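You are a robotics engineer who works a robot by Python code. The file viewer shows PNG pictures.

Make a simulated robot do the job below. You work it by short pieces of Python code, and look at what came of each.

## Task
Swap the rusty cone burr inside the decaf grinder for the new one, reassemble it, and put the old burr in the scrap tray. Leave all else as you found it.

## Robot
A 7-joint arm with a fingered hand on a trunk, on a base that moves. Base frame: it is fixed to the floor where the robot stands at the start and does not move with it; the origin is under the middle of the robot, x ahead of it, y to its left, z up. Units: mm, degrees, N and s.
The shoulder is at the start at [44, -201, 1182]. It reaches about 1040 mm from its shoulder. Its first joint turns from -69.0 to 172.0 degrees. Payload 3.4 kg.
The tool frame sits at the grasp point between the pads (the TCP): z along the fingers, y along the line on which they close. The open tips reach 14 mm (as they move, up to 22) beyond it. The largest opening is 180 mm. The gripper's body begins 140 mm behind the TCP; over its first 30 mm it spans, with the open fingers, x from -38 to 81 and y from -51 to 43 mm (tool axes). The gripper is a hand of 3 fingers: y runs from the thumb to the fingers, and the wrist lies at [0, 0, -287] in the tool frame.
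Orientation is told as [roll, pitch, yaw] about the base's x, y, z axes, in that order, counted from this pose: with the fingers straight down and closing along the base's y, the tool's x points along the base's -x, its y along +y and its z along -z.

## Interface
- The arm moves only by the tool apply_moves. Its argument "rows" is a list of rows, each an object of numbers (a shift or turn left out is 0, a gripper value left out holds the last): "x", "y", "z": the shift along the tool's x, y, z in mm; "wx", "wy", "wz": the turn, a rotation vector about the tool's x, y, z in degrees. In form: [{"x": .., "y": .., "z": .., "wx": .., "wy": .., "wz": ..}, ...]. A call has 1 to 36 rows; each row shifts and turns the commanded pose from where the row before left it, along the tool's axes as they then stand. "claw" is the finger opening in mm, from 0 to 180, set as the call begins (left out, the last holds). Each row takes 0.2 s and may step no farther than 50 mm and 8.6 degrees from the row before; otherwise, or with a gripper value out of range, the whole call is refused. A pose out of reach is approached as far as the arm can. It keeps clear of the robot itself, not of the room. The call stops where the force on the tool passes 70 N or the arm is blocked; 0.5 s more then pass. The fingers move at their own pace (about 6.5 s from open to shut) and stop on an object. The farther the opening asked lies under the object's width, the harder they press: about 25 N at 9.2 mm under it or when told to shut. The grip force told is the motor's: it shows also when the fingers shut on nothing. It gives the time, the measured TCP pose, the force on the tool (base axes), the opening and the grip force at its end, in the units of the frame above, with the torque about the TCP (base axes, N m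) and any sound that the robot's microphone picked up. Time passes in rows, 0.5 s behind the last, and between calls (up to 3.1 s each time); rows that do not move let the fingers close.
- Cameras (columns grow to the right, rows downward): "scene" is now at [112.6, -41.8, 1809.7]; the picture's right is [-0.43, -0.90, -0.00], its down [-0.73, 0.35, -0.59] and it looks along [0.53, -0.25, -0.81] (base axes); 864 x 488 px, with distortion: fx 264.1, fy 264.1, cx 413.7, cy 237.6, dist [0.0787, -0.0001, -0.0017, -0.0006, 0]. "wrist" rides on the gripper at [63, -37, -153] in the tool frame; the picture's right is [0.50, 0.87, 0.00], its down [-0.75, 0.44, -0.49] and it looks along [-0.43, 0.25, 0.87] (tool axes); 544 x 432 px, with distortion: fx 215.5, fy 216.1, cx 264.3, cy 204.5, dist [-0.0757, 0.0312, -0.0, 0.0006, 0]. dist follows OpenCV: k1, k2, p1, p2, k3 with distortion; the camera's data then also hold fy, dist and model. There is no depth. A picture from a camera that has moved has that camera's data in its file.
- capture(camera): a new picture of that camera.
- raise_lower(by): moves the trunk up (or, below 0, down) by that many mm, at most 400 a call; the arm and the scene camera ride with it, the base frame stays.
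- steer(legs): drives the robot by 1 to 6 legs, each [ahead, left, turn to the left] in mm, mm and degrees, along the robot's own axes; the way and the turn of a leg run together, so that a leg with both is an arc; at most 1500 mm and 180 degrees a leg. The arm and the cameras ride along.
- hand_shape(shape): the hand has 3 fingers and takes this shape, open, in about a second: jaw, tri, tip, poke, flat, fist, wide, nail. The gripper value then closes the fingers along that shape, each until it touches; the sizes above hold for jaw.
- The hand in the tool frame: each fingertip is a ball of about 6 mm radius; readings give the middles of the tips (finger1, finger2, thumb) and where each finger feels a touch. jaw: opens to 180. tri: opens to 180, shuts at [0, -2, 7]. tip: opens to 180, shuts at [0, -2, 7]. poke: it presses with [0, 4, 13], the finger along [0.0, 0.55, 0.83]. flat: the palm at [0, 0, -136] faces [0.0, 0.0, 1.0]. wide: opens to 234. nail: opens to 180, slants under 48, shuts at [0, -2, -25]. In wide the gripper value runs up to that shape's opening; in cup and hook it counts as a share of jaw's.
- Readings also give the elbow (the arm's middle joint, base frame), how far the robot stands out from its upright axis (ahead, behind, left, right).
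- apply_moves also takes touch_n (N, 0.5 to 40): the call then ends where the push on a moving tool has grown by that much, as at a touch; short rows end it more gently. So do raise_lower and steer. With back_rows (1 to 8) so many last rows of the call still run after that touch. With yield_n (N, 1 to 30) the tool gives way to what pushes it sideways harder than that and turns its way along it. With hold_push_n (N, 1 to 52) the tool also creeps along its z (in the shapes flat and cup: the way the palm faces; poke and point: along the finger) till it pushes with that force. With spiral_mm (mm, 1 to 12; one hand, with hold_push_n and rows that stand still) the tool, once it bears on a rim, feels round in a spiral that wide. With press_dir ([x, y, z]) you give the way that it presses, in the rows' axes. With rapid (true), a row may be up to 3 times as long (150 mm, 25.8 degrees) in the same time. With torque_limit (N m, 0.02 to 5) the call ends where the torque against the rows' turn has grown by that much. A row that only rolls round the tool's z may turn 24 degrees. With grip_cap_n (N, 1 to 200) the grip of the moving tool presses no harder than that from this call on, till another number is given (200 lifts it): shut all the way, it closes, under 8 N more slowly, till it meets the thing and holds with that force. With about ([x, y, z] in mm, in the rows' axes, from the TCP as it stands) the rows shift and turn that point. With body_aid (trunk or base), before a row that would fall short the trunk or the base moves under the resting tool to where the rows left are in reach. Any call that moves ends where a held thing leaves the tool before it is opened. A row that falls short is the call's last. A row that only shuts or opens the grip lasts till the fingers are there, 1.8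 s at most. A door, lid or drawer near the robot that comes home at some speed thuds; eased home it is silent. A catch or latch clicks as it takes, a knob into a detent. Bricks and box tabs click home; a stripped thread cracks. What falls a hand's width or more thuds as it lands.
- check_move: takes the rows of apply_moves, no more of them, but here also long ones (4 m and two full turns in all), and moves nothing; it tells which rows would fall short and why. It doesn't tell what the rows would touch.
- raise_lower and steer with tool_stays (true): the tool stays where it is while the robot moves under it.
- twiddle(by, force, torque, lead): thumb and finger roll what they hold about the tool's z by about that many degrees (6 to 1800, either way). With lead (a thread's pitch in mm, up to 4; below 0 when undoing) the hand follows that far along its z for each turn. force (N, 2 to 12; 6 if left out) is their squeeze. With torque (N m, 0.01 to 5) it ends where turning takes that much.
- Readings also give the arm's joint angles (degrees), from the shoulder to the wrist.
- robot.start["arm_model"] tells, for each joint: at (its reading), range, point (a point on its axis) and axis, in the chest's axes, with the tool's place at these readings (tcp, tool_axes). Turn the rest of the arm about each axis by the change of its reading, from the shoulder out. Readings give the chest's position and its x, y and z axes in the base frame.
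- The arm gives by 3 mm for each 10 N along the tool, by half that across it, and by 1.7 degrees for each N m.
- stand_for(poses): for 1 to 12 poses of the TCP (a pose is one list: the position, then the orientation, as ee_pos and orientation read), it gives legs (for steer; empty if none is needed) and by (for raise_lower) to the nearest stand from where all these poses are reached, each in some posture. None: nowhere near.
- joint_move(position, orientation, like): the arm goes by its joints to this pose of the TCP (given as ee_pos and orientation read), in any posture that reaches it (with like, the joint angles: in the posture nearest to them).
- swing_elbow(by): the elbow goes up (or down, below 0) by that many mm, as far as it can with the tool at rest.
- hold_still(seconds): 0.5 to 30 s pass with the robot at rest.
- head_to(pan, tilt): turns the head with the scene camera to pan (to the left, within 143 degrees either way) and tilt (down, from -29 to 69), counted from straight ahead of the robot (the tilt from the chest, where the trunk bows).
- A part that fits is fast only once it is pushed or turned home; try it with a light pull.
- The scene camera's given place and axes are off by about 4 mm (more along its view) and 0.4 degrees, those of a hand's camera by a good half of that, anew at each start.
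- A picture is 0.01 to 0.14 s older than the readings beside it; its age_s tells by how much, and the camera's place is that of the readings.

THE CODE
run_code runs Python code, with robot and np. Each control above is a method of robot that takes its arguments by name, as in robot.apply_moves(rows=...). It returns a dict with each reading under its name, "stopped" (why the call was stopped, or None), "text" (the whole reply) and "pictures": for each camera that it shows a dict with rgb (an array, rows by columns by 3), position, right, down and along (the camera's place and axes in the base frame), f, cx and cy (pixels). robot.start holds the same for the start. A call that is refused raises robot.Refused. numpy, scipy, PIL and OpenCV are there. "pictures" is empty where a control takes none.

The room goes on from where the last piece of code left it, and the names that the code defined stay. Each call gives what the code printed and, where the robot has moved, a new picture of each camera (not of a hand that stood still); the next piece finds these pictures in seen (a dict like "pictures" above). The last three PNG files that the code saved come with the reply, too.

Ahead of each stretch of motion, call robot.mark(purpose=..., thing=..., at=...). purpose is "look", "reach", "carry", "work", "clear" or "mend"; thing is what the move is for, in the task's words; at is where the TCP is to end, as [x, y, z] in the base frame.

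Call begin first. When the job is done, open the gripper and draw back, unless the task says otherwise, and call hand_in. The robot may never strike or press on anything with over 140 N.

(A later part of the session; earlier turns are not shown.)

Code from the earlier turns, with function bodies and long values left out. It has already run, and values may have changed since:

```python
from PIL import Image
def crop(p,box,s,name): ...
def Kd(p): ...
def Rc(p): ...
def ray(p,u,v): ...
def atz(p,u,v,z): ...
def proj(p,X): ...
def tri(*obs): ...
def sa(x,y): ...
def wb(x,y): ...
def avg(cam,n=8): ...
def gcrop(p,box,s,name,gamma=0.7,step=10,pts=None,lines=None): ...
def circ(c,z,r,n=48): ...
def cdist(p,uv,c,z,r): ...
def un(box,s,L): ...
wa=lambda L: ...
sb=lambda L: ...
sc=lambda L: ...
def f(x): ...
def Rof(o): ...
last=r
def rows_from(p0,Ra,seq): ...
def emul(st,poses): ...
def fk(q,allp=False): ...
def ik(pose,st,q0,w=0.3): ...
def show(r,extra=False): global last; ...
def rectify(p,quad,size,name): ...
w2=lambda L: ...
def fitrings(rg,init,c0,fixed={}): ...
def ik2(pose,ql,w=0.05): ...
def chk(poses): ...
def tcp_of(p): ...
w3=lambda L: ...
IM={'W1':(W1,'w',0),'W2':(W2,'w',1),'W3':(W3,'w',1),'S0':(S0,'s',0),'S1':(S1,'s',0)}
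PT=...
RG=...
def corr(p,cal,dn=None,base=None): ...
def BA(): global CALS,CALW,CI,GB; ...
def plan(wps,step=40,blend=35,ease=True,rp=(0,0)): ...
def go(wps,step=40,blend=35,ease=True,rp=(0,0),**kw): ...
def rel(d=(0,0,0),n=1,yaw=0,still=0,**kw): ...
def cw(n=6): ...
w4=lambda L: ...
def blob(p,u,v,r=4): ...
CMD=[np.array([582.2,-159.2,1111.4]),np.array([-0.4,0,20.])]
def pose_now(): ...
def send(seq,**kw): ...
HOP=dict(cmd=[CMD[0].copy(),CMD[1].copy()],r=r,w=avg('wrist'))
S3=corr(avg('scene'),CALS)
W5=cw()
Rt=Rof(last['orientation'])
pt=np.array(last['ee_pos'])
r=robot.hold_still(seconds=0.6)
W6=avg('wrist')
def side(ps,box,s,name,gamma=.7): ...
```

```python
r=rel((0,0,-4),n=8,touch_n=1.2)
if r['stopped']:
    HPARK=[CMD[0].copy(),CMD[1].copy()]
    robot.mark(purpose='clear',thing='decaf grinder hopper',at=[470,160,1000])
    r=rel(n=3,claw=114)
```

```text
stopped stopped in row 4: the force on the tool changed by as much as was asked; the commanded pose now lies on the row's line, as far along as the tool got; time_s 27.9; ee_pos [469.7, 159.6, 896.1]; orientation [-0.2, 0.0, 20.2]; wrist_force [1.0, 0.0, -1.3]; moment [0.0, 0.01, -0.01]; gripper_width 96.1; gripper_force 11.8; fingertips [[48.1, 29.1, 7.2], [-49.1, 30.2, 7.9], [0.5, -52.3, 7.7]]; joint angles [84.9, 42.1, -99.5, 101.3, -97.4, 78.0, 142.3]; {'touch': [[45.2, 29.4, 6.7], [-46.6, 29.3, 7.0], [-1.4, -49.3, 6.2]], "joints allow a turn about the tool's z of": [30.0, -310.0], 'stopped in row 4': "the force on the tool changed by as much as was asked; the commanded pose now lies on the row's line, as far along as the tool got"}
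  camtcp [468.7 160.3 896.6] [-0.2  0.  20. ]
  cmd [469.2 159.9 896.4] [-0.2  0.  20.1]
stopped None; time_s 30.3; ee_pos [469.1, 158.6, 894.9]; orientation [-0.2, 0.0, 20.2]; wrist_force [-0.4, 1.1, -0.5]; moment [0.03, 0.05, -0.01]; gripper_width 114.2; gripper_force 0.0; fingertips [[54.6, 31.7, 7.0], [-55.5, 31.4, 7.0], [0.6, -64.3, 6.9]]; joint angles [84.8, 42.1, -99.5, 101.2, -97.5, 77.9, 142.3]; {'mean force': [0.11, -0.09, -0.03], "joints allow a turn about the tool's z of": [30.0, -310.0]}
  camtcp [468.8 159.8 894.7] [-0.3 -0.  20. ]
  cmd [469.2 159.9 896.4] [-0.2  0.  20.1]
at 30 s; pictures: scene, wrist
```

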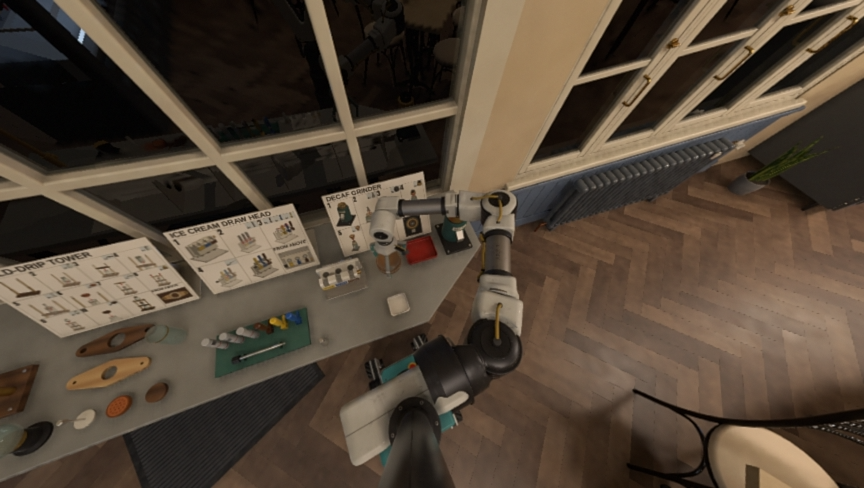

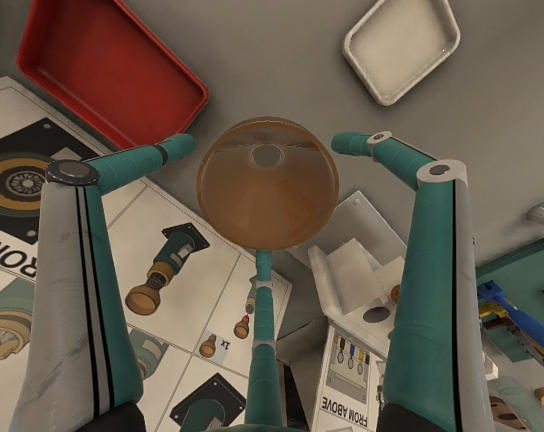

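```python
W7=avg('wrist'); HPARK_R=r
CMD[0]=np.array([469.8,159.8,895.2]);CMD[1]=np.array([-0.15,0,20.])
robot.mark(purpose='reach',thing='decaf grinder collar',at=[582,-158,992])
r=go([(469.8,159.8,1000,20),(560,-110,1105,-35),(582.6,-157.6,1050,-45)],step=42,blend=55)
W8=avg('wrist')
gcrop(corr(W8,CALW),(190,80,340,230),7,'a.png',pts=np.vstack([circ(GB,1025,26),circ(GB,1000,41)]),step=0)
```

```text
stopped None; time_s 34.1; ee_pos [583.3, -157.9, 1050.5]; orientation [0.1, -0.1, -45.2]; wrist_force [0.0, 1.0, -0.1]; moment [0.0, 0.0, 0.05]; gripper_width 114.2; gripper_force 0.0; fingertips [[54.6, 31.7, 7.0], [-55.5, 31.4, 7.0], [0.6, -64.3, 6.9]]; joint angles [97.5, 71.6, -93.0, 83.4, -88.7, 93.5, 158.9]; {"joints allow a turn about the tool's z of": [10.0, -330.0]}
  camtcp [ 582.4 -157.5 1051.2] [  0.1  -0.1 -45.1]
  cmd [ 582.6 -157.6 1050. ] [  0.   0. -45.]
at 34 s; pictures: scene, wrist, a.png
```

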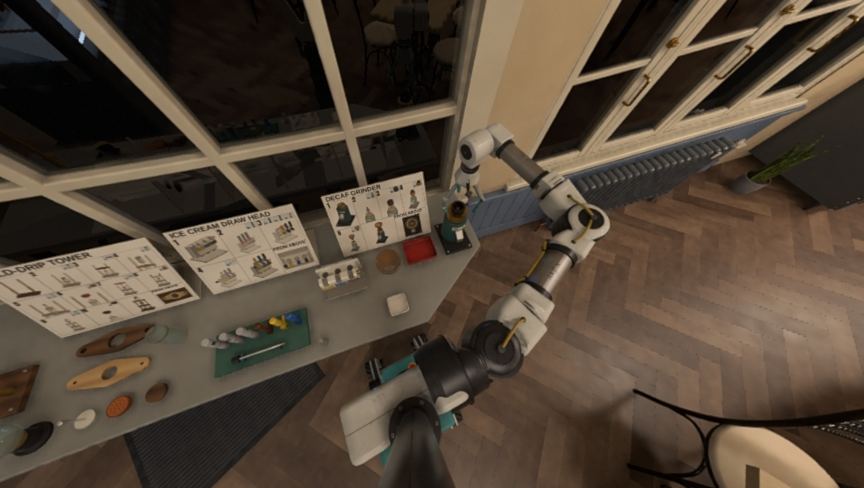

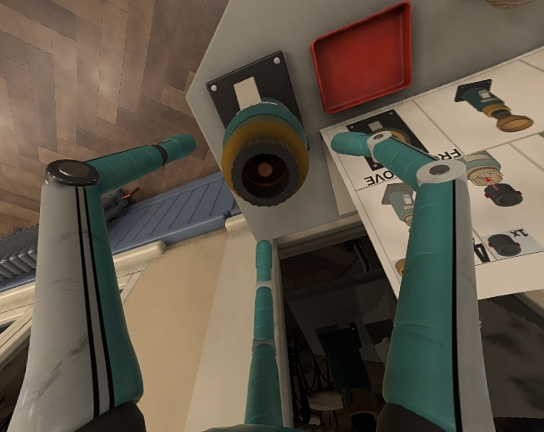

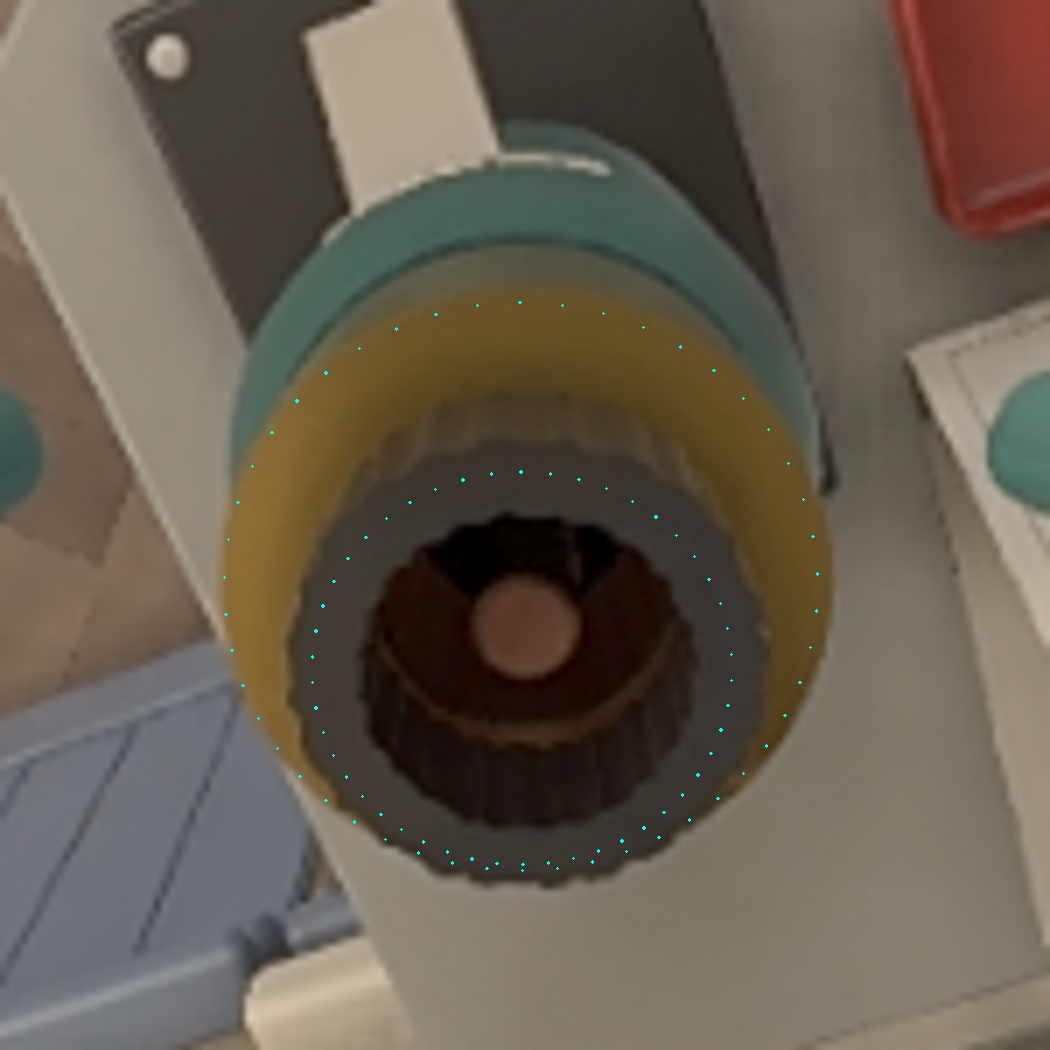

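```python
w8=lambda L:un((190,80),7,L)
IM['W8']=(W8,'w',1)
PT['NR']['W8']=blob(W8,213.5,87.5);PT['NL']['W8']=blob(W8,277,61)
PT['chR']['W8']=w8([(305,35)])[0]
del PT['FL']
RG['collartop']['W8']=w8([(222,590),(240,480),(300,385),(400,312),(525,285),(650,312),(750,380),(815,475),(833,575),(818,675),(765,760),(255,720)])
RG['collarbot']['W8']=w8([(340,322),(420,267),(525,246),(630,264),(710,315)])
RG['blacktop']={'W8':w8([(287,665),(320,550),(410,470),(525,442),(650,472),(735,545),(768,660),(735,780),(640,862),(525,886),(410,860),(320,780)])}
BA()
gcrop(CI['W1'],(245,175,400,395),6,'a.png',pts=np.vstack([circ(GB,1025,30),circ(GB,1000,42),circ(GB,959,42)]),step=0)
```

```text
cal [ 0.39  2.34  3.56 -0.08  0.01  0.32] [-0.17 -1.07 -0.17 -0.17  0.15 -0.09] [-0.43 -0.11 -0.06] rms 0.7206068914942595
{'NR': array([ 498.9, -217.4,  813.8]), 'NL': array([ 489.3, -111.4,  814.1]), 'chR': array([ 505.5, -177.2,  887.9]), 'chL': array([ 503.1, -149.3,  886.1]), 'trNR': array([483.1, -51.9, 808.4]), 'trNL': array([470.3,  75.8, 821.4]), 'trFL': array([573.3,  86.3, 818.5]), 'FR': array([ 641.1, -204.7,  811.6])}
axis [ 582.1 -156.4] {'hoptop': array([1119.6,   51.8]), 'collartop': array([1006.6,   41. ]), 'collarbot': array([967.8,  41.2]), 'blacktop': array([1032.1,   28.6])}
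at 34 s; pictures: a.png
```

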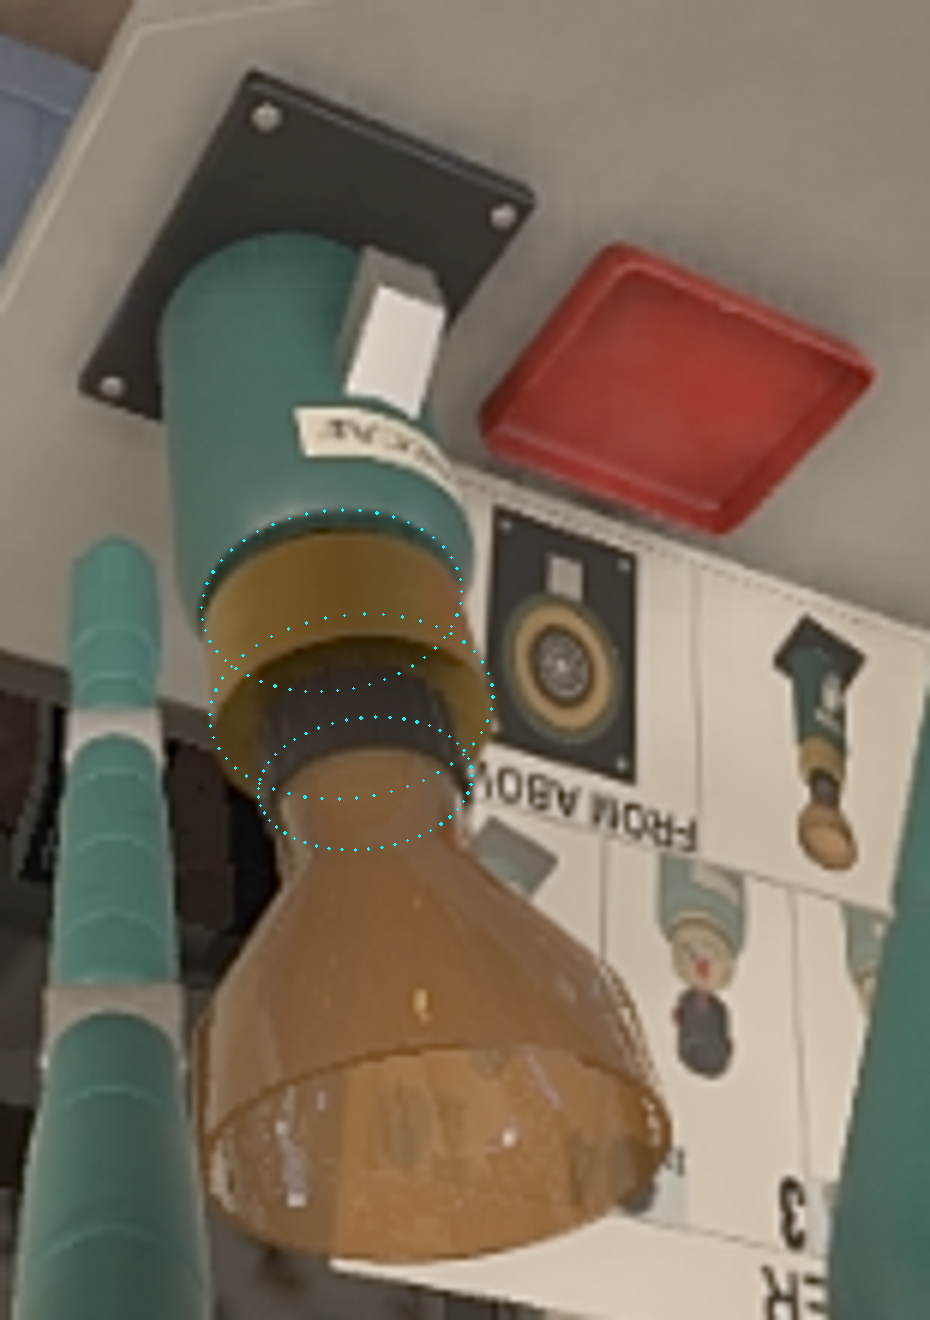

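```python
r=go([(582.0,-156.7,996,-45)],step=18,claw=92)
W9=avg('wrist')
r=rel(n=3,claw=68,grip_cap_n=25)
```

```text
stopped None; time_s 35.6; ee_pos [581.5, -154.4, 994.6]; orientation [0.0, 0.1, -45.1]; wrist_force [0.7, 0.7, 0.3]; moment [-0.02, -0.02, -0.01]; gripper_width 91.0; gripper_force 0.1; fingertips [[45.1, 25.8, 7.0], [-46.1, 26.2, 7.6], [-0.3, -52.4, 7.1]]; joint angles [92.1, 71.7, -94.1, 83.8, -89.5, 87.2, 159.2]; {"joints allow a turn about the tool's z of": [10.0, -330.0]}
  camtcp [ 581.8 -155.8  996.7] [  0.    0.1 -45.1]
  cmd [ 582.  -156.7  996. ] [  0.   0. -45.]
stopped None; time_s 37.9; ee_pos [581.7, -154.9, 994.1]; orientation [0.1, 0.1, -45.1]; wrist_force [-1.2, 0.7, 0.2]; moment [0.05, -0.03, -0.04]; gripper_width 75.4; gripper_force 19.7; fingertips [[37.4, 22.0, 7.0], [-37.7, 21.7, 6.7], [0.8, -43.6, 6.2]]; joint angles [92.0, 71.7, -94.1, 83.7, -89.5, 87.1, 159.2]; {'mean force': [-0.61, -0.62, -0.11], 'touch': [[34.9, 21.0, 7.0], [-34.5, 20.3, 7.1], [-0.3, -41.8, 5.3]], "joints allow a turn about the tool's z of": [10.0, -330.0]}
  camtcp [ 581.7 -155.5  994.9] [  0.    0.2 -45.1]
  cmd [ 582.  -156.7  996. ] [  0.   0. -45.]
at 38 s; pictures: scene, wrist
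```

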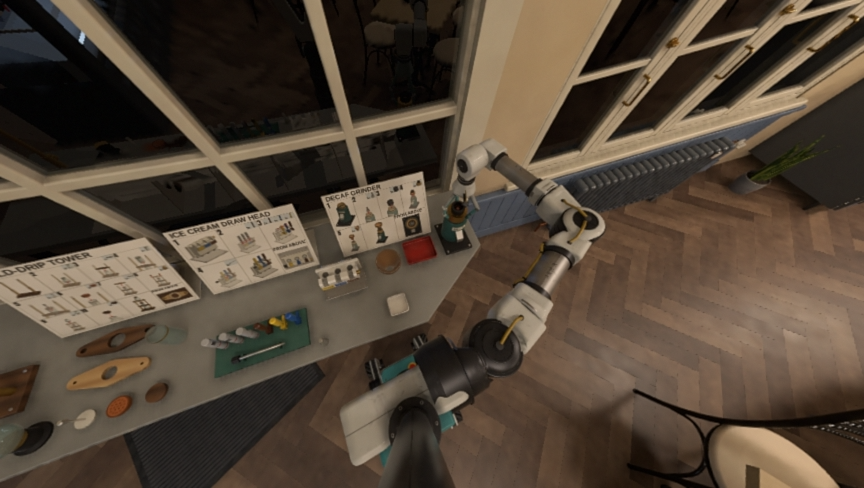

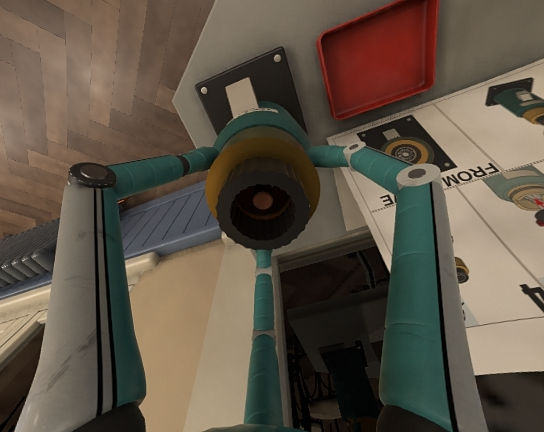

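```python
COL0=dict(cmd=[CMD[0].copy(),CMD[1].copy()],r=r,w=avg('wrist'))
robot.mark(purpose='work',thing='decaf grinder collar',at=[582,-156,998])
r=rel((0,0,0.5),n=10,yaw=60,still=3,claw=65,torque_limit=1.5)
W10=avg('wrist')
side([COL0['w'],W10],(180,100,350,270),4,'a.png',.55)
```

```text
stopped None; time_s 40.6; ee_pos [581.8, -156.2, 995.8]; orientation [0.4, 0.2, 15.1]; wrist_force [-2.1, 0.4, -2.4]; moment [0.02, 0.04, -0.02]; gripper_width 75.3; gripper_force 25.1; fingertips [[37.8, 20.9, 6.8], [-36.8, 21.7, 6.8], [0.8, -43.6, 6.2]]; joint angles [93.5, 71.6, -95.7, 83.6, -88.9, 87.1, 98.8]; {'mean force': [-2.25, 1.21, -3.52], 'touch': [[36.1, 19.0, 6.9], [-33.4, 20.1, 7.6], [0.0, -41.0, 6.1]], "joints allow a turn about the tool's z of": [70.0, -270.0]}
  camtcp [ 581.8 -155.2  995.4] [ 0.2  0.2 15. ]
  cmd [ 582.  -156.7  996.5] [ 0.  0. 15.]
at 41 s; pictures: scene, wrist, a.png
```

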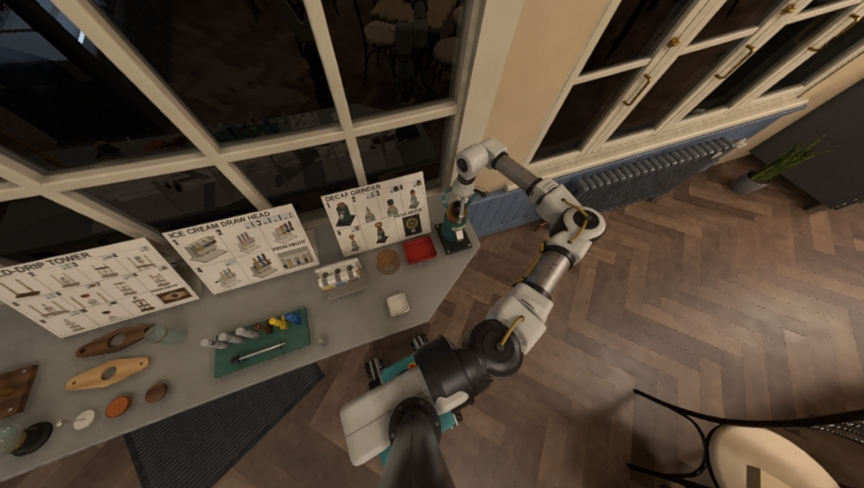

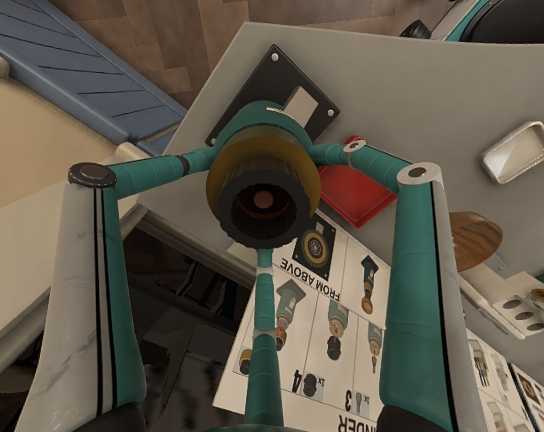

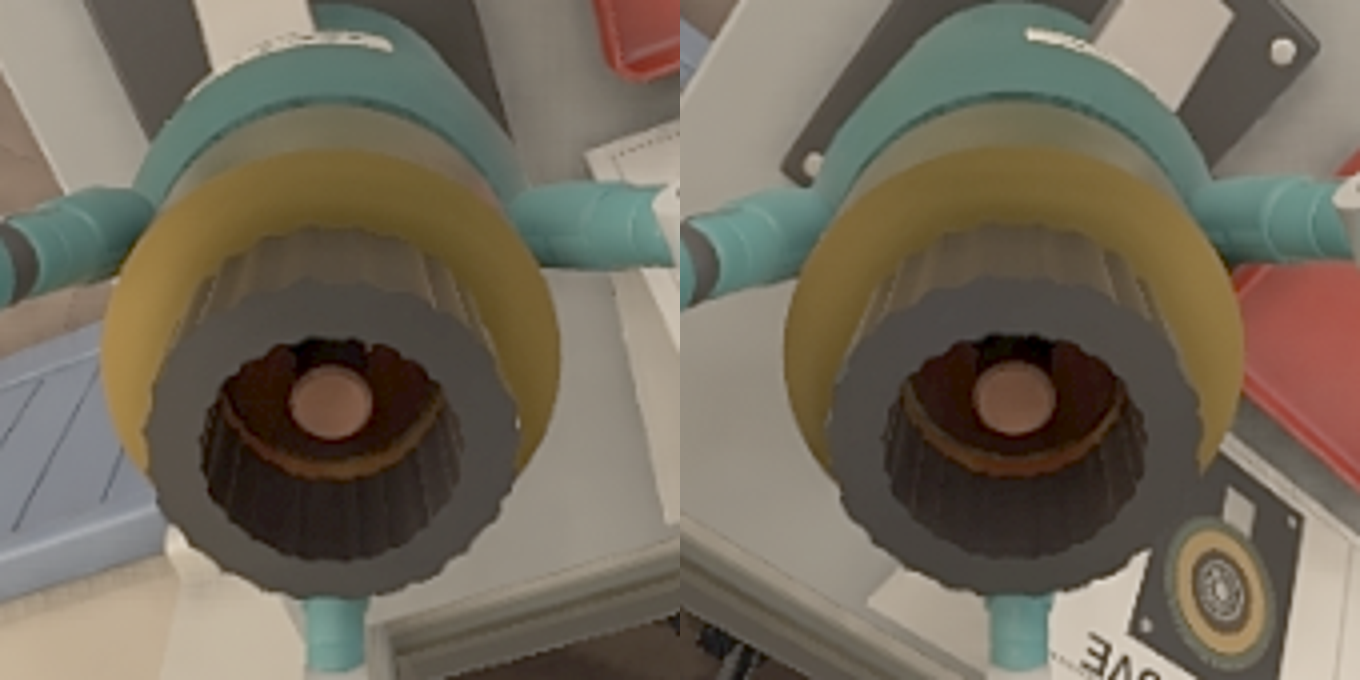

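```python
r=rel(n=9,yaw=130,hold_push_n=6,press_dir=[0,0,-1],torque_limit=1.0);print(r['text'])
```

```text
stopped None; time_s 43.5; ee_pos [581.6, -157.1, 996.9]; orientation [0.1, 0.0, 144.8]; wrist_force [-3.0, -0.7, -6.4]; moment [-0.08, 0.02, -0.05]; gripper_width 74.9; gripper_force 24.2; fingertips [[38.1, 22.2, 7.0], [-37.4, 21.1, 7.0], [0.8, -43.6, 6.2]]; joint angles [89.4, 71.8, -89.9, 84.1, -90.8, 88.7, -30.5]; {'touch': [[34.4, 20.1, 7.0], [-35.0, 20.0, 7.5], [-0.8, -41.2, 5.8]], "joints allow a turn about the tool's z of": [200.0, -140.0]}
  camtcp [ 582.4 -156.9  996.3] [  0.1   0.1 144.8]
  cmd [ 582.  -157.   996.6] [  0.1   0.  144.8]
time_s: 43.5
ee_pos: [581.6, -157.1, 996.9]
orientation: [0.1, 0.0, 144.8]
wrist_force: [-3.0, -0.7, -6.4]
moment: [-0.08, 0.02, -0.05]
gripper_width: 74.9
gripper_force: 24.2
shape: jaw
fingertips: [[38.1, 22.2, 7.0], [-37.4, 21.1, 7.0], [0.8, -43.6, 6.2]]
touch: [[34.4, 20.1, 7.0], [-35.0, 20.0, 7.5], [-0.8, -41.2, 5.8]]
joint angles: [89.4, 71.8, -89.9, 84.1, -90.8, 88.7, -30.5]
elbow: [266.4, -324.1, 1300.1]
joints allow a turn about the tool's z of: [200.0, -140.0]
trunk travel left (down, up): [-408.0, 134.0]
robot x, y, heading: [-18.9, 183.2, 12.1]
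stands out: [615.0, 281.0, 264.0, 630.0]
chest position: [-9.4, 173.9, 1301.2]
chest axes: [[0.9779, 0.2085, -0.0161], [-0.2084, 0.978, 0.0071], [0.0172, -0.0036, 0.9998]]
head pan, tilt: [-24.9, 62.1]
at 43 s; pictures: scene, wrist
```

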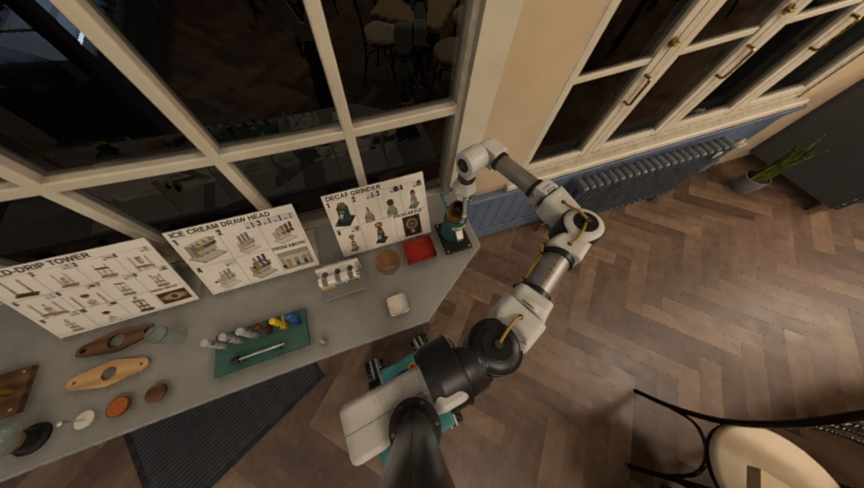

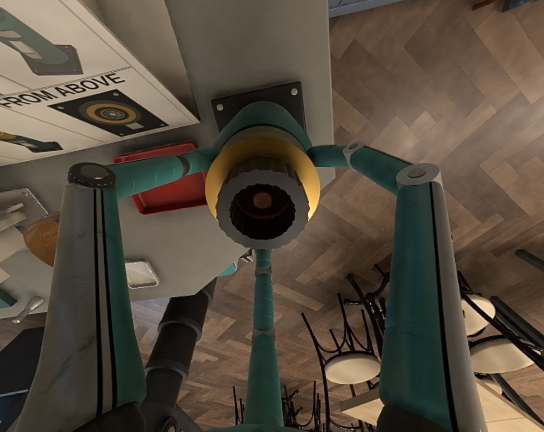

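```python
W11=avg('wrist')
r=rel(n=9,yaw=130,hold_push_n=6,press_dir=[0,0,-1],torque_limit=1.0)
W12=avg('wrist')
side([COL0['w'],W11,W12],(180,100,350,270),3,'a.png',.55)
```

```text
stopped None; time_s 45.9; ee_pos [582.7, -155.4, 996.3]; orientation [0.2, 0.3, -85.0]; wrist_force [-0.7, -1.0, -6.1]; moment [0.0, -0.08, -0.05]; gripper_width 74.9; gripper_force 25.0; fingertips [[37.6, 21.6, 7.1], [-37.4, 21.1, 7.0], [0.8, -43.6, 6.2]]; joint angles [85.7, 71.9, -85.0, 84.2, -91.8, 89.7, -160.6]; {'touch': [[35.2, 19.0, 6.8], [-35.4, 19.6, 7.3], [0.2, -41.2, 6.2]], "joints allow a turn about the tool's z of": [330.0, -10.0]}
  camtcp [ 582.6 -156.   995.5] [  0.2   0.3 -85.1]
  cmd [ 582.6 -155.7  995.9] [  0.2   0.3 -85. ]
at 46 s; pictures: scene, wrist, a.png
```

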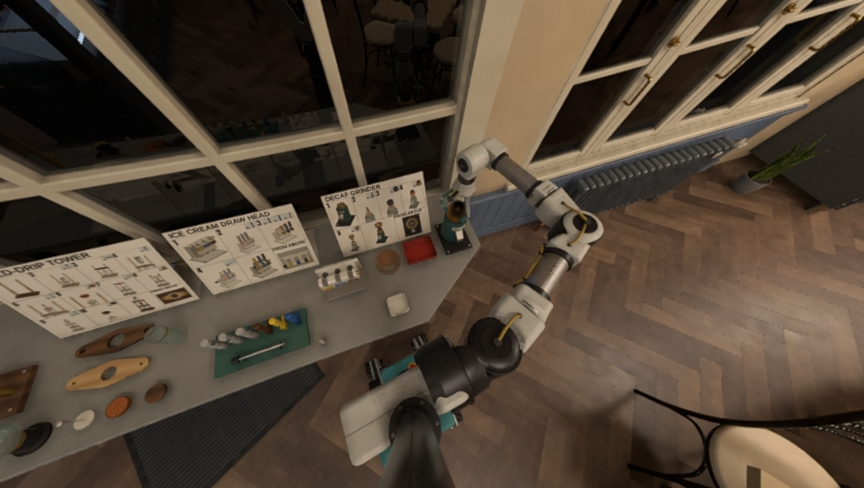

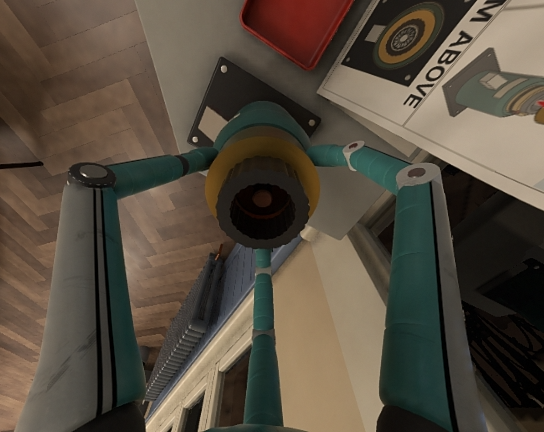

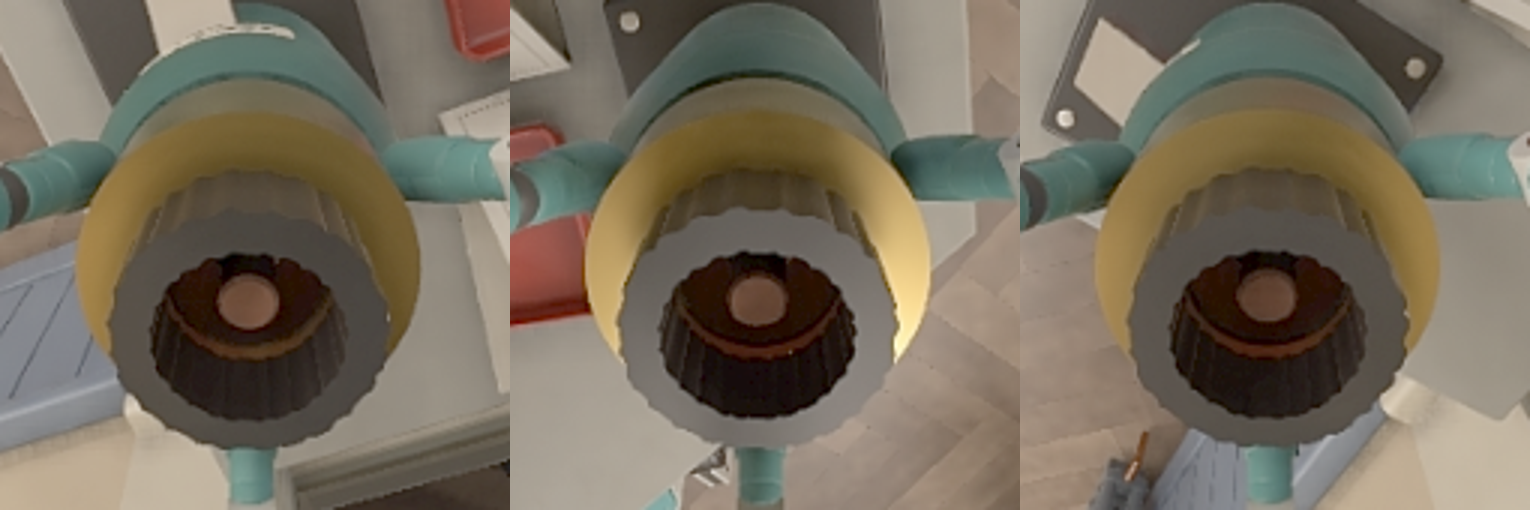

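```python
CMD[0]=np.array([582,-156.7,998.]);CMD[1]=np.array([0,0,275.])
r=rel(n=1,claw=92)
r=rel(n=14,yaw=-320)
r=rel(n=1,claw=65)
W13=avg('wrist')
r=rel(n=8,yaw=110,hold_push_n=6,press_dir=[0,0,-1],torque_limit=1.0)
```

```text
stopped None; time_s 47.4; ee_pos [580.9, -154.5, 998.4]; orientation [0.2, 0.2, -85.2]; wrist_force [-1.0, -0.2, 0.0]; moment [-0.02, 0.03, 0.01]; gripper_width 91.9; gripper_force 0.1; fingertips [[44.8, 25.8, 7.2], [-44.6, 26.2, 6.8], [-0.1, -52.5, 7.3]]; joint angles [85.7, 71.8, -85.0, 83.9, -91.8, 89.7, -160.7]; {'mean force': [0.08, -0.38, -1.51], "joints allow a turn about the tool's z of": [330.0, -10.0]}
  camtcp [ 581.8 -156.   997.3] [  0.1   0.3 -85.2]
  cmd [ 582.  -156.7  998. ] [  0.   0. -85.]
stopped None; time_s 50.8; ee_pos [581.9, -156.3, 1000.4]; orientation [0.1, 0.1, -45.0]; wrist_force [-0.9, 0.1, 0.4]; moment [-0.01, -0.02, 0.0]; gripper_width 91.9; gripper_force 0.1; fingertips [[46.0, 25.9, 6.7], [-44.6, 26.9, 7.9], [-0.7, -52.4, 6.4]]; joint angles [84.1, 71.7, -82.4, 83.9, -92.5, 90.9, 159.1]; {"joints allow a turn about the tool's z of": [10.0, -330.0]}
  camtcp [ 580.9 -156.1 1000.9] [  0.1  -0.  -45.1]
  cmd [ 582.  -156.7  998. ] [  0.   0. -45.]
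stopped None; time_s 52.0; ee_pos [582.1, -157.0, 999.2]; orientation [0.2, 0.2, -45.0]; wrist_force [-0.7, -2.1, -0.4]; moment [0.04, -0.02, 0.04]; gripper_width 74.6; gripper_force 25.2; fingertips [[38.0, 22.5, 6.7], [-37.4, 22.5, 7.4], [0.6, -42.7, 7.0]]; joint angles [84.0, 71.8, -82.4, 83.9, -92.4, 90.8, 158.9]; {'mean force': [-0.23, -1.08, 0.41], 'touch': [[35.0, 21.4, 7.2], [-33.7, 20.2, 7.3], [0.8, -39.9, 6.4]], "joints allow a turn about the tool's z of": [10.0, -330.0]}
  camtcp [ 581.5 -157.2 1001. ] [  0.1   0.1 -44.9]
  cmd [ 582.  -156.7  998. ] [  0.   0. -45.]
stopped None; time_s 54.2; ee_pos [582.9, -156.7, 1001.9]; orientation [0.3, -0.1, 64.9]; wrist_force [0.8, -0.4, -7.6]; moment [0.02, 0.12, -0.05]; gripper_width 74.5; gripper_force 24.9; fingertips [[37.9, 22.1, 7.2], [-37.4, 22.5, 7.4], [0.6, -42.7, 7.0]]; joint angles [81.8, 71.5, -79.2, 83.9, -93.2, 92.0, 49.1]; {'touch': [[35.6, 21.4, 6.8], [-34.6, 21.3, 7.3], [1.3, -41.5, 7.3]], "joints allow a turn about the tool's z of": [120.0, -220.0]}
  camtcp [ 580.8 -155.8 1000.5] [ 0.3 -0.1 64.9]
  cmd [ 581.8 -156.2 1001.2] [ 0.3 -0.1 64.9]
at 54 s; pictures: scene, wrist
```

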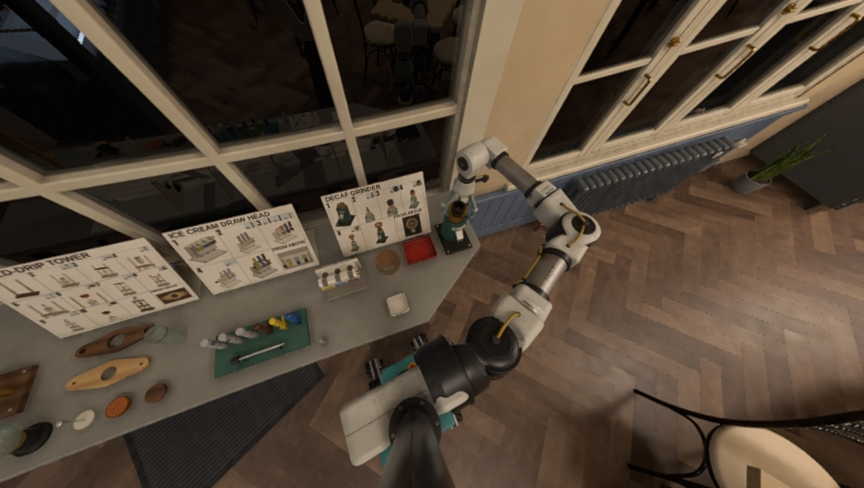

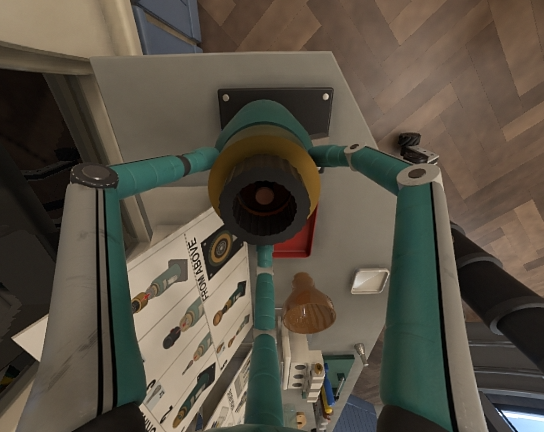

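```python
W14=avg('wrist')
tot=430
for k in range(2):
    CMD[1][:2]=0
    r=rel(n=7,yaw=105,hold_push_n=6,press_dir=[0,0,-1],torque_limit=1.0);tot+=105
    if r['stopped'] or r['ee_pos'][2]>1008 or r['wrist_force'][2]>-4: break
print(tot)
W15=avg('wrist')
side([W13,W14,W15],(180,90,350,260),3,'a.png',.55)
```

```text
stopped None; time_s 56.2; ee_pos [581.4, -155.6, 1001.5]; orientation [-0.1, -0.3, 169.8]; wrist_force [-3.2, 0.2, -6.1]; moment [-0.2, 0.02, -0.08]; gripper_width 74.6; gripper_force 24.6; fingertips [[37.9, 22.1, 7.2], [-37.4, 22.5, 7.4], [-0.8, -43.9, 7.4]]; joint angles [80.0, 71.4, -76.7, 84.0, -94.0, 92.7, -55.9]; {'touch': [[34.8, 19.6, 6.9], [-33.9, 20.6, 7.7], [0.9, -41.1, 7.5]], "joints allow a turn about the tool's z of": [230.0, -110.0]}
  camtcp [ 580.9 -155.3 1001.2] [ -0.1  -0.1 169.9]
  cmd [ 581.1 -155.5 1001.3] [ -0.1  -0.2 169.9]
stopped None; time_s 58.3; ee_pos [581.4, -156.0, 1002.3]; orientation [0.2, 0.1, -85.0]; wrist_force [-1.5, -2.8, -4.2]; moment [-0.01, -0.09, -0.07]; gripper_width 74.7; gripper_force 24.8; fingertips [[38.2, 20.1, 6.5], [-37.4, 22.5, 7.4], [-0.8, -43.9, 7.4]]; joint angles [78.5, 71.5, -74.7, 84.3, -94.6, 93.0, -160.9]; {'touch': [[36.1, 19.9, 6.9], [-34.0, 19.6, 7.2], [1.0, -40.1, 7.6]], "joints allow a turn about the tool's z of": [330.0, -10.0]}
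  camtcp [ 581.7 -156.6 1003.7] [  0.3   0.  -85. ]
  cmd [ 581.5 -156.3 1003. ] [  0.3   0.1 -85. ]
640
at 58 s; pictures: scene, wrist, a.png
```

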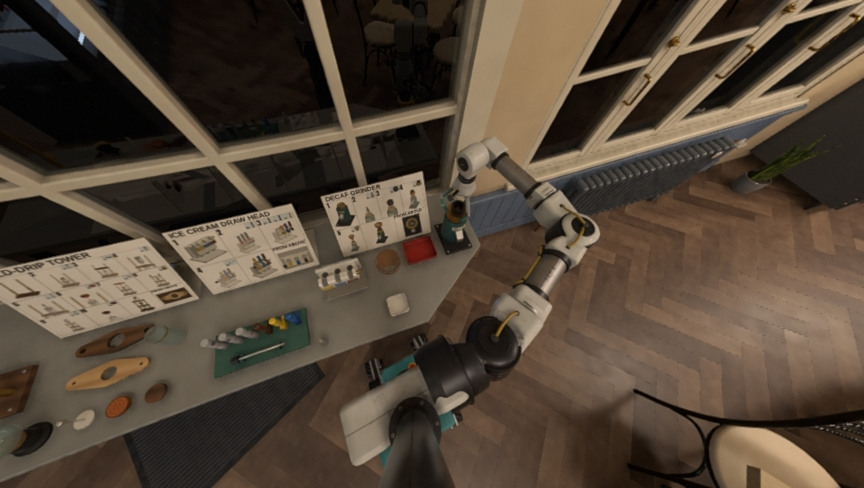

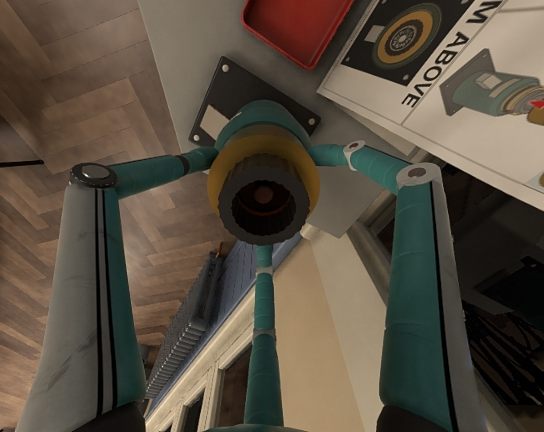

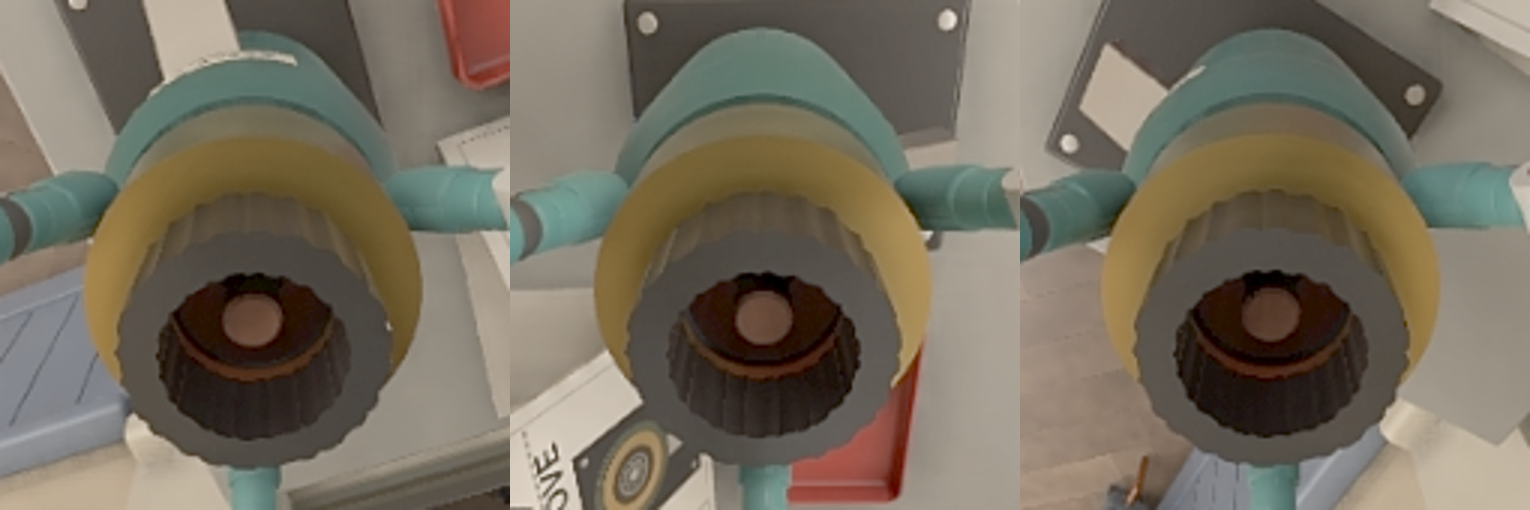

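```python
r=robot.hold_still(seconds=0.5);show(r)
if r['mean force'][2]<-3.8:
    CMD[0]=np.array([581.8,-156.4,1005.]);CMD[1]=np.array([0,0,275.])
    r=rel((0,0,-1.5),n=1,claw=92)
    r=rel((0,0,-2),n=1)
    r=rel(n=14,yaw=-320)
    r=rel(n=1,claw=65)
    W16=avg('wrist');COL3=r
    r=rel(n=7,yaw=100,hold_push_n=6,press_dir=[0,0,-1],torque_limit=1.0);tot+=100
```

```text
stopped None; time_s 58.8; ee_pos [581.4, -156.0, 1002.2]; orientation [0.2, 0.1, -85.0]; wrist_force [-0.4, -1.8, -4.8]; moment [0.0, -0.09, -0.05]; gripper_width 74.7; gripper_force 25.3; fingertips [[38.2, 20.1, 6.5], [-37.4, 22.5, 7.4], [-0.8, -43.9, 7.4]]; joint angles [78.5, 71.5, -74.6, 84.3, -94.6, 93.0, -160.8]; {'mean force': [-1.03, -2.23, -4.79], 'touch': [[35.9, 19.8, 7.1], [-34.2, 19.3, 7.6], [1.6, -40.6, 8.0]]}
stopped None; time_s 60.3; ee_pos [583.8, -156.4, 1002.7]; orientation [0.1, 0.0, -85.2]; wrist_force [-0.7, 0.1, -0.1]; moment [0.04, -0.06, -0.01]; gripper_width 91.3; gripper_force 0.1; fingertips [[45.1, 26.2, 6.7], [-45.2, 26.4, 7.5], [-0.3, -51.8, 6.6]]; joint angles [78.5, 71.4, -74.6, 83.9, -94.5, 93.1, -160.9]; {"joints allow a turn about the tool's z of": [330.0, -10.0]}
  camtcp [ 582.1 -156.8 1003.8] [  0.1   0.2 -85.2]
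  cmd [ 581.8 -156.4 1003.5] [  0.   0. -85.]
stopped None; time_s 61.5; ee_pos [582.3, -157.2, 1000.2]; orientation [0.1, 0.0, -85.2]; wrist_force [0.7, 0.4, -0.4]; moment [0.01, 0.01, 0.0]; gripper_width 91.3; gripper_force 0.0; fingertips [[45.1, 26.2, 6.7], [-45.2, 26.4, 7.5], [-0.3, -51.8, 6.6]]; joint angles [78.2, 71.5, -74.7, 83.9, -94.6, 92.8, -161.0]; {"joints allow a turn about the tool's z of": [330.0, -10.0]}
  camtcp [ 581.1 -156.1 1001. ] [  0.1   0.2 -85.2]
  cmd [ 581.8 -156.4 1001.5] [  0.   0. -85.]
stopped None; time_s 64.9; ee_pos [581.0, -155.5, 1000.5]; orientation [0.1, 0.2, -45.3]; wrist_force [-0.2, -0.6, 0.7]; moment [-0.04, 0.0, 0.0]; gripper_width 91.3; gripper_force 0.0; fingertips [[45.1, 26.2, 6.7], [-45.2, 26.4, 7.5], [-0.3, -51.8, 6.6]]; joint angles [73.1, 70.8, -67.9, 83.9, -96.5, 94.5, 159.0]; {"joints allow a turn about the tool's z of": [10.0, -330.0]}
  camtcp [ 582.4 -156.6 1000.6] [  0.2   0.1 -45.2]
  cmd [ 581.8 -156.4 1001.5] [  0.   0. -45.]
stopped None; time_s 66.2; ee_pos [581.5, -156.1, 999.2]; orientation [0.2, 0.2, -45.2]; wrist_force [-2.1, 0.4, -0.5]; moment [0.04, -0.03, -0.01]; gripper_width 74.6; gripper_force 24.7; fingertips [[37.1, 22.8, 6.9], [-38.2, 23.1, 6.7], [-0.5, -43.1, 6.3]]; joint angles [73.0, 70.9, -67.9, 84.0, -96.5, 94.4, 158.9]; {'mean force': [-1.08, -0.1, 0.01], 'touch': [[35.2, 20.0, 7.2], [-35.4, 21.0, 7.2], [-0.2, -40.0, 5.7]], "joints allow a turn about the tool's z of": [10.0, -330.0]}
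  camtcp [ 580.5 -157.5 1000. ] [  0.2   0.  -45.3]
  cmd [ 581.8 -156.4 1001.5] [  0.   0. -45.]
stopped None; time_s 68.2; ee_pos [583.1, -157.3, 1001.1]; orientation [0.3, -0.1, 55.0]; wrist_force [0.6, -2.3, -5.5]; moment [-0.04, 0.0, -0.08]; gripper_width 74.6; gripper_force 25.0; fingertips [[37.1, 22.8, 6.9], [-38.2, 23.1, 6.7], [-0.5, -43.1, 6.3]]; joint angles [72.7, 70.7, -67.1, 83.7, -96.5, 95.1, 58.6]; {'touch': [[33.7, 21.0, 7.2], [-34.4, 21.7, 7.5], [-0.1, -39.4, 6.3]], "joints allow a turn about the tool's z of": [110.0, -230.0]}
  camtcp [ 581.4 -156.6 1002.2] [ 0.4 -0.2 54.9]
  cmd [ 582.2 -156.9 1001.7] [ 0.4 -0.1 55. ]
at 68 s; pictures: scene, wrist
```

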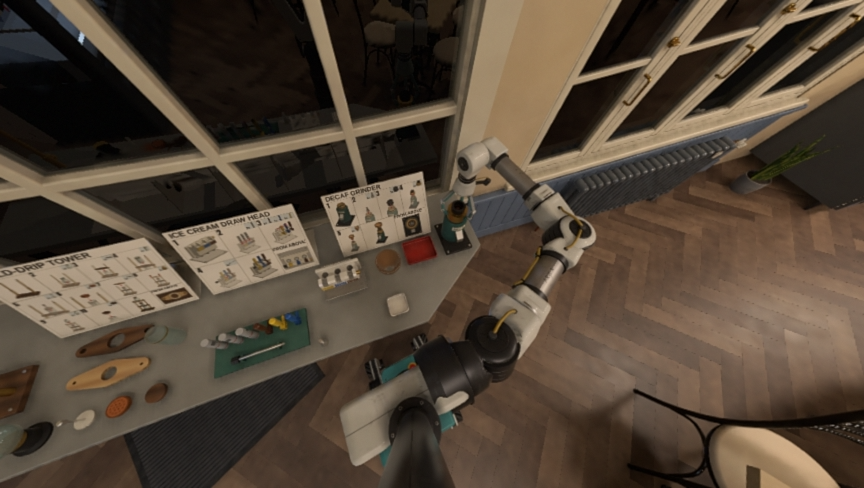

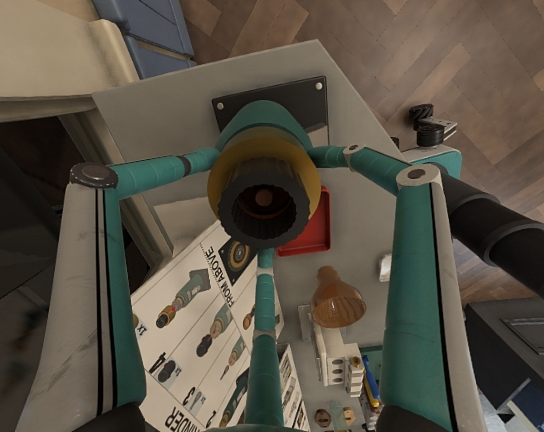

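```python
W17=avg('wrist')
CMD[1][:2]=0
r=rel(n=7,yaw=100,hold_push_n=10,press_dir=[0,0,-1],torque_limit=1.0);tot+=100
W18=avg('wrist')
side([W16,W17,W18],(180,90,350,260),3,'a.png',.55)
```

```text
stopped None; time_s 70.2; ee_pos [582.3, -156.3, 1002.4]; orientation [0.0, -0.1, 154.8]; wrist_force [0.1, 0.2, -10.9]; moment [-0.11, 0.04, -0.08]; gripper_width 74.7; gripper_force 25.1; fingertips [[37.1, 22.8, 6.9], [-38.2, 23.1, 6.7], [-0.5, -43.1, 6.3]]; joint angles [72.5, 70.7, -66.6, 84.1, -97.0, 95.4, -40.9]; {'touch': [[33.9, 19.9, 6.8], [-35.0, 21.0, 6.7], [0.0, -39.2, 5.6]], "joints allow a turn about the tool's z of": [210.0, -130.0]}
  camtcp [ 582.3 -156.1 1000.6] [ -0.1  -0.  154.8]
  cmd [ 582.3 -156.2 1001.5] [ -0.   -0.1 154.8]
at 70 s; pictures: scene, wrist, a.png
```

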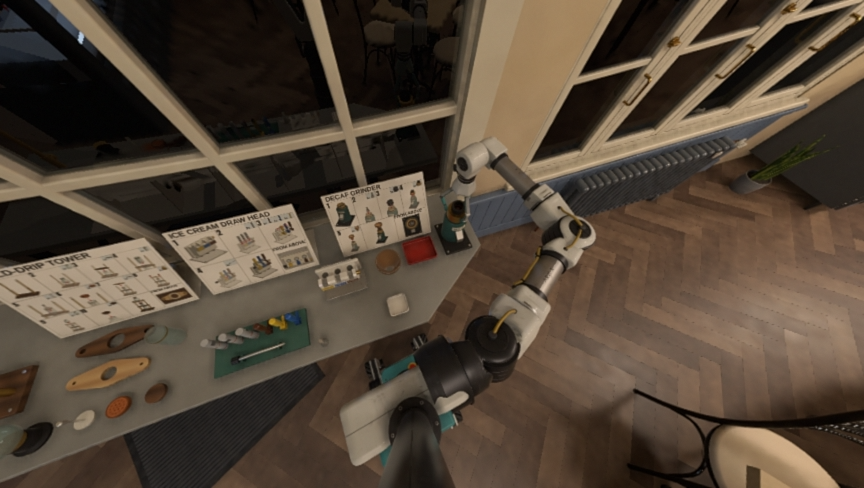

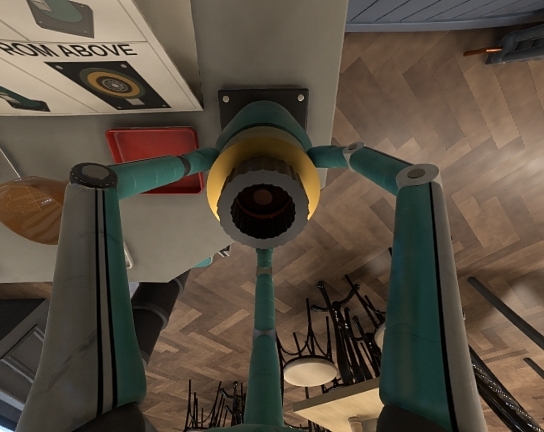

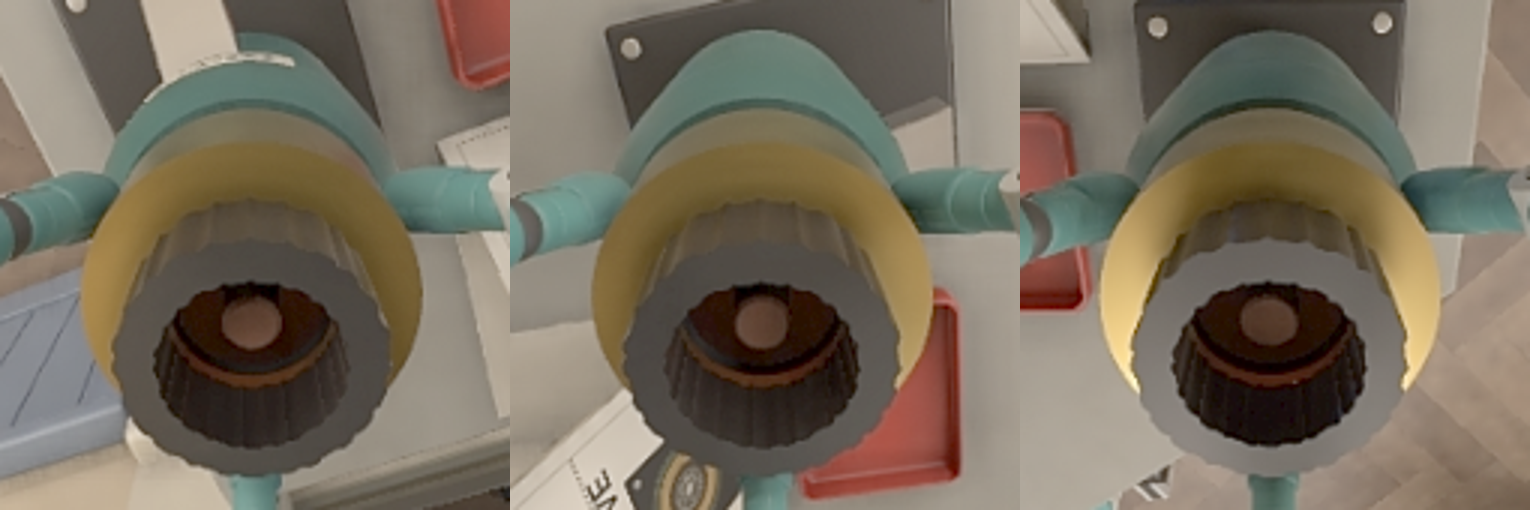

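```python
CMD[1][:2]=0
r=rel(n=8,yaw=120,hold_push_n=9,press_dir=[0,0,-1],torque_limit=1.0);tot+=120
```

```text
stopped None; time_s 72.5; ee_pos [582.1, -156.5, 1002.2]; orientation [0.1, 0.1, -84.9]; wrist_force [-0.8, 2.8, -7.9]; moment [-0.01, -0.08, -0.02]; gripper_width 75.0; gripper_force 25.0; fingertips [[38.2, 21.3, 7.5], [-38.2, 23.1, 6.7], [-0.5, -43.1, 6.3]]; joint angles [72.1, 70.9, -66.2, 84.3, -97.0, 95.2, -161.2]; {'touch': [[34.9, 20.2, 6.9], [-34.7, 21.1, 6.9], [0.0, -40.3, 5.7]], "joints allow a turn about the tool's z of": [330.0, -10.0]}
  camtcp [ 580.5 -156.2 1002.4] [  0.1   0.1 -85. ]
  cmd [ 581.3 -156.3 1002.3] [  0.1   0.1 -84.9]
at 72 s; pictures: scene, wrist
```

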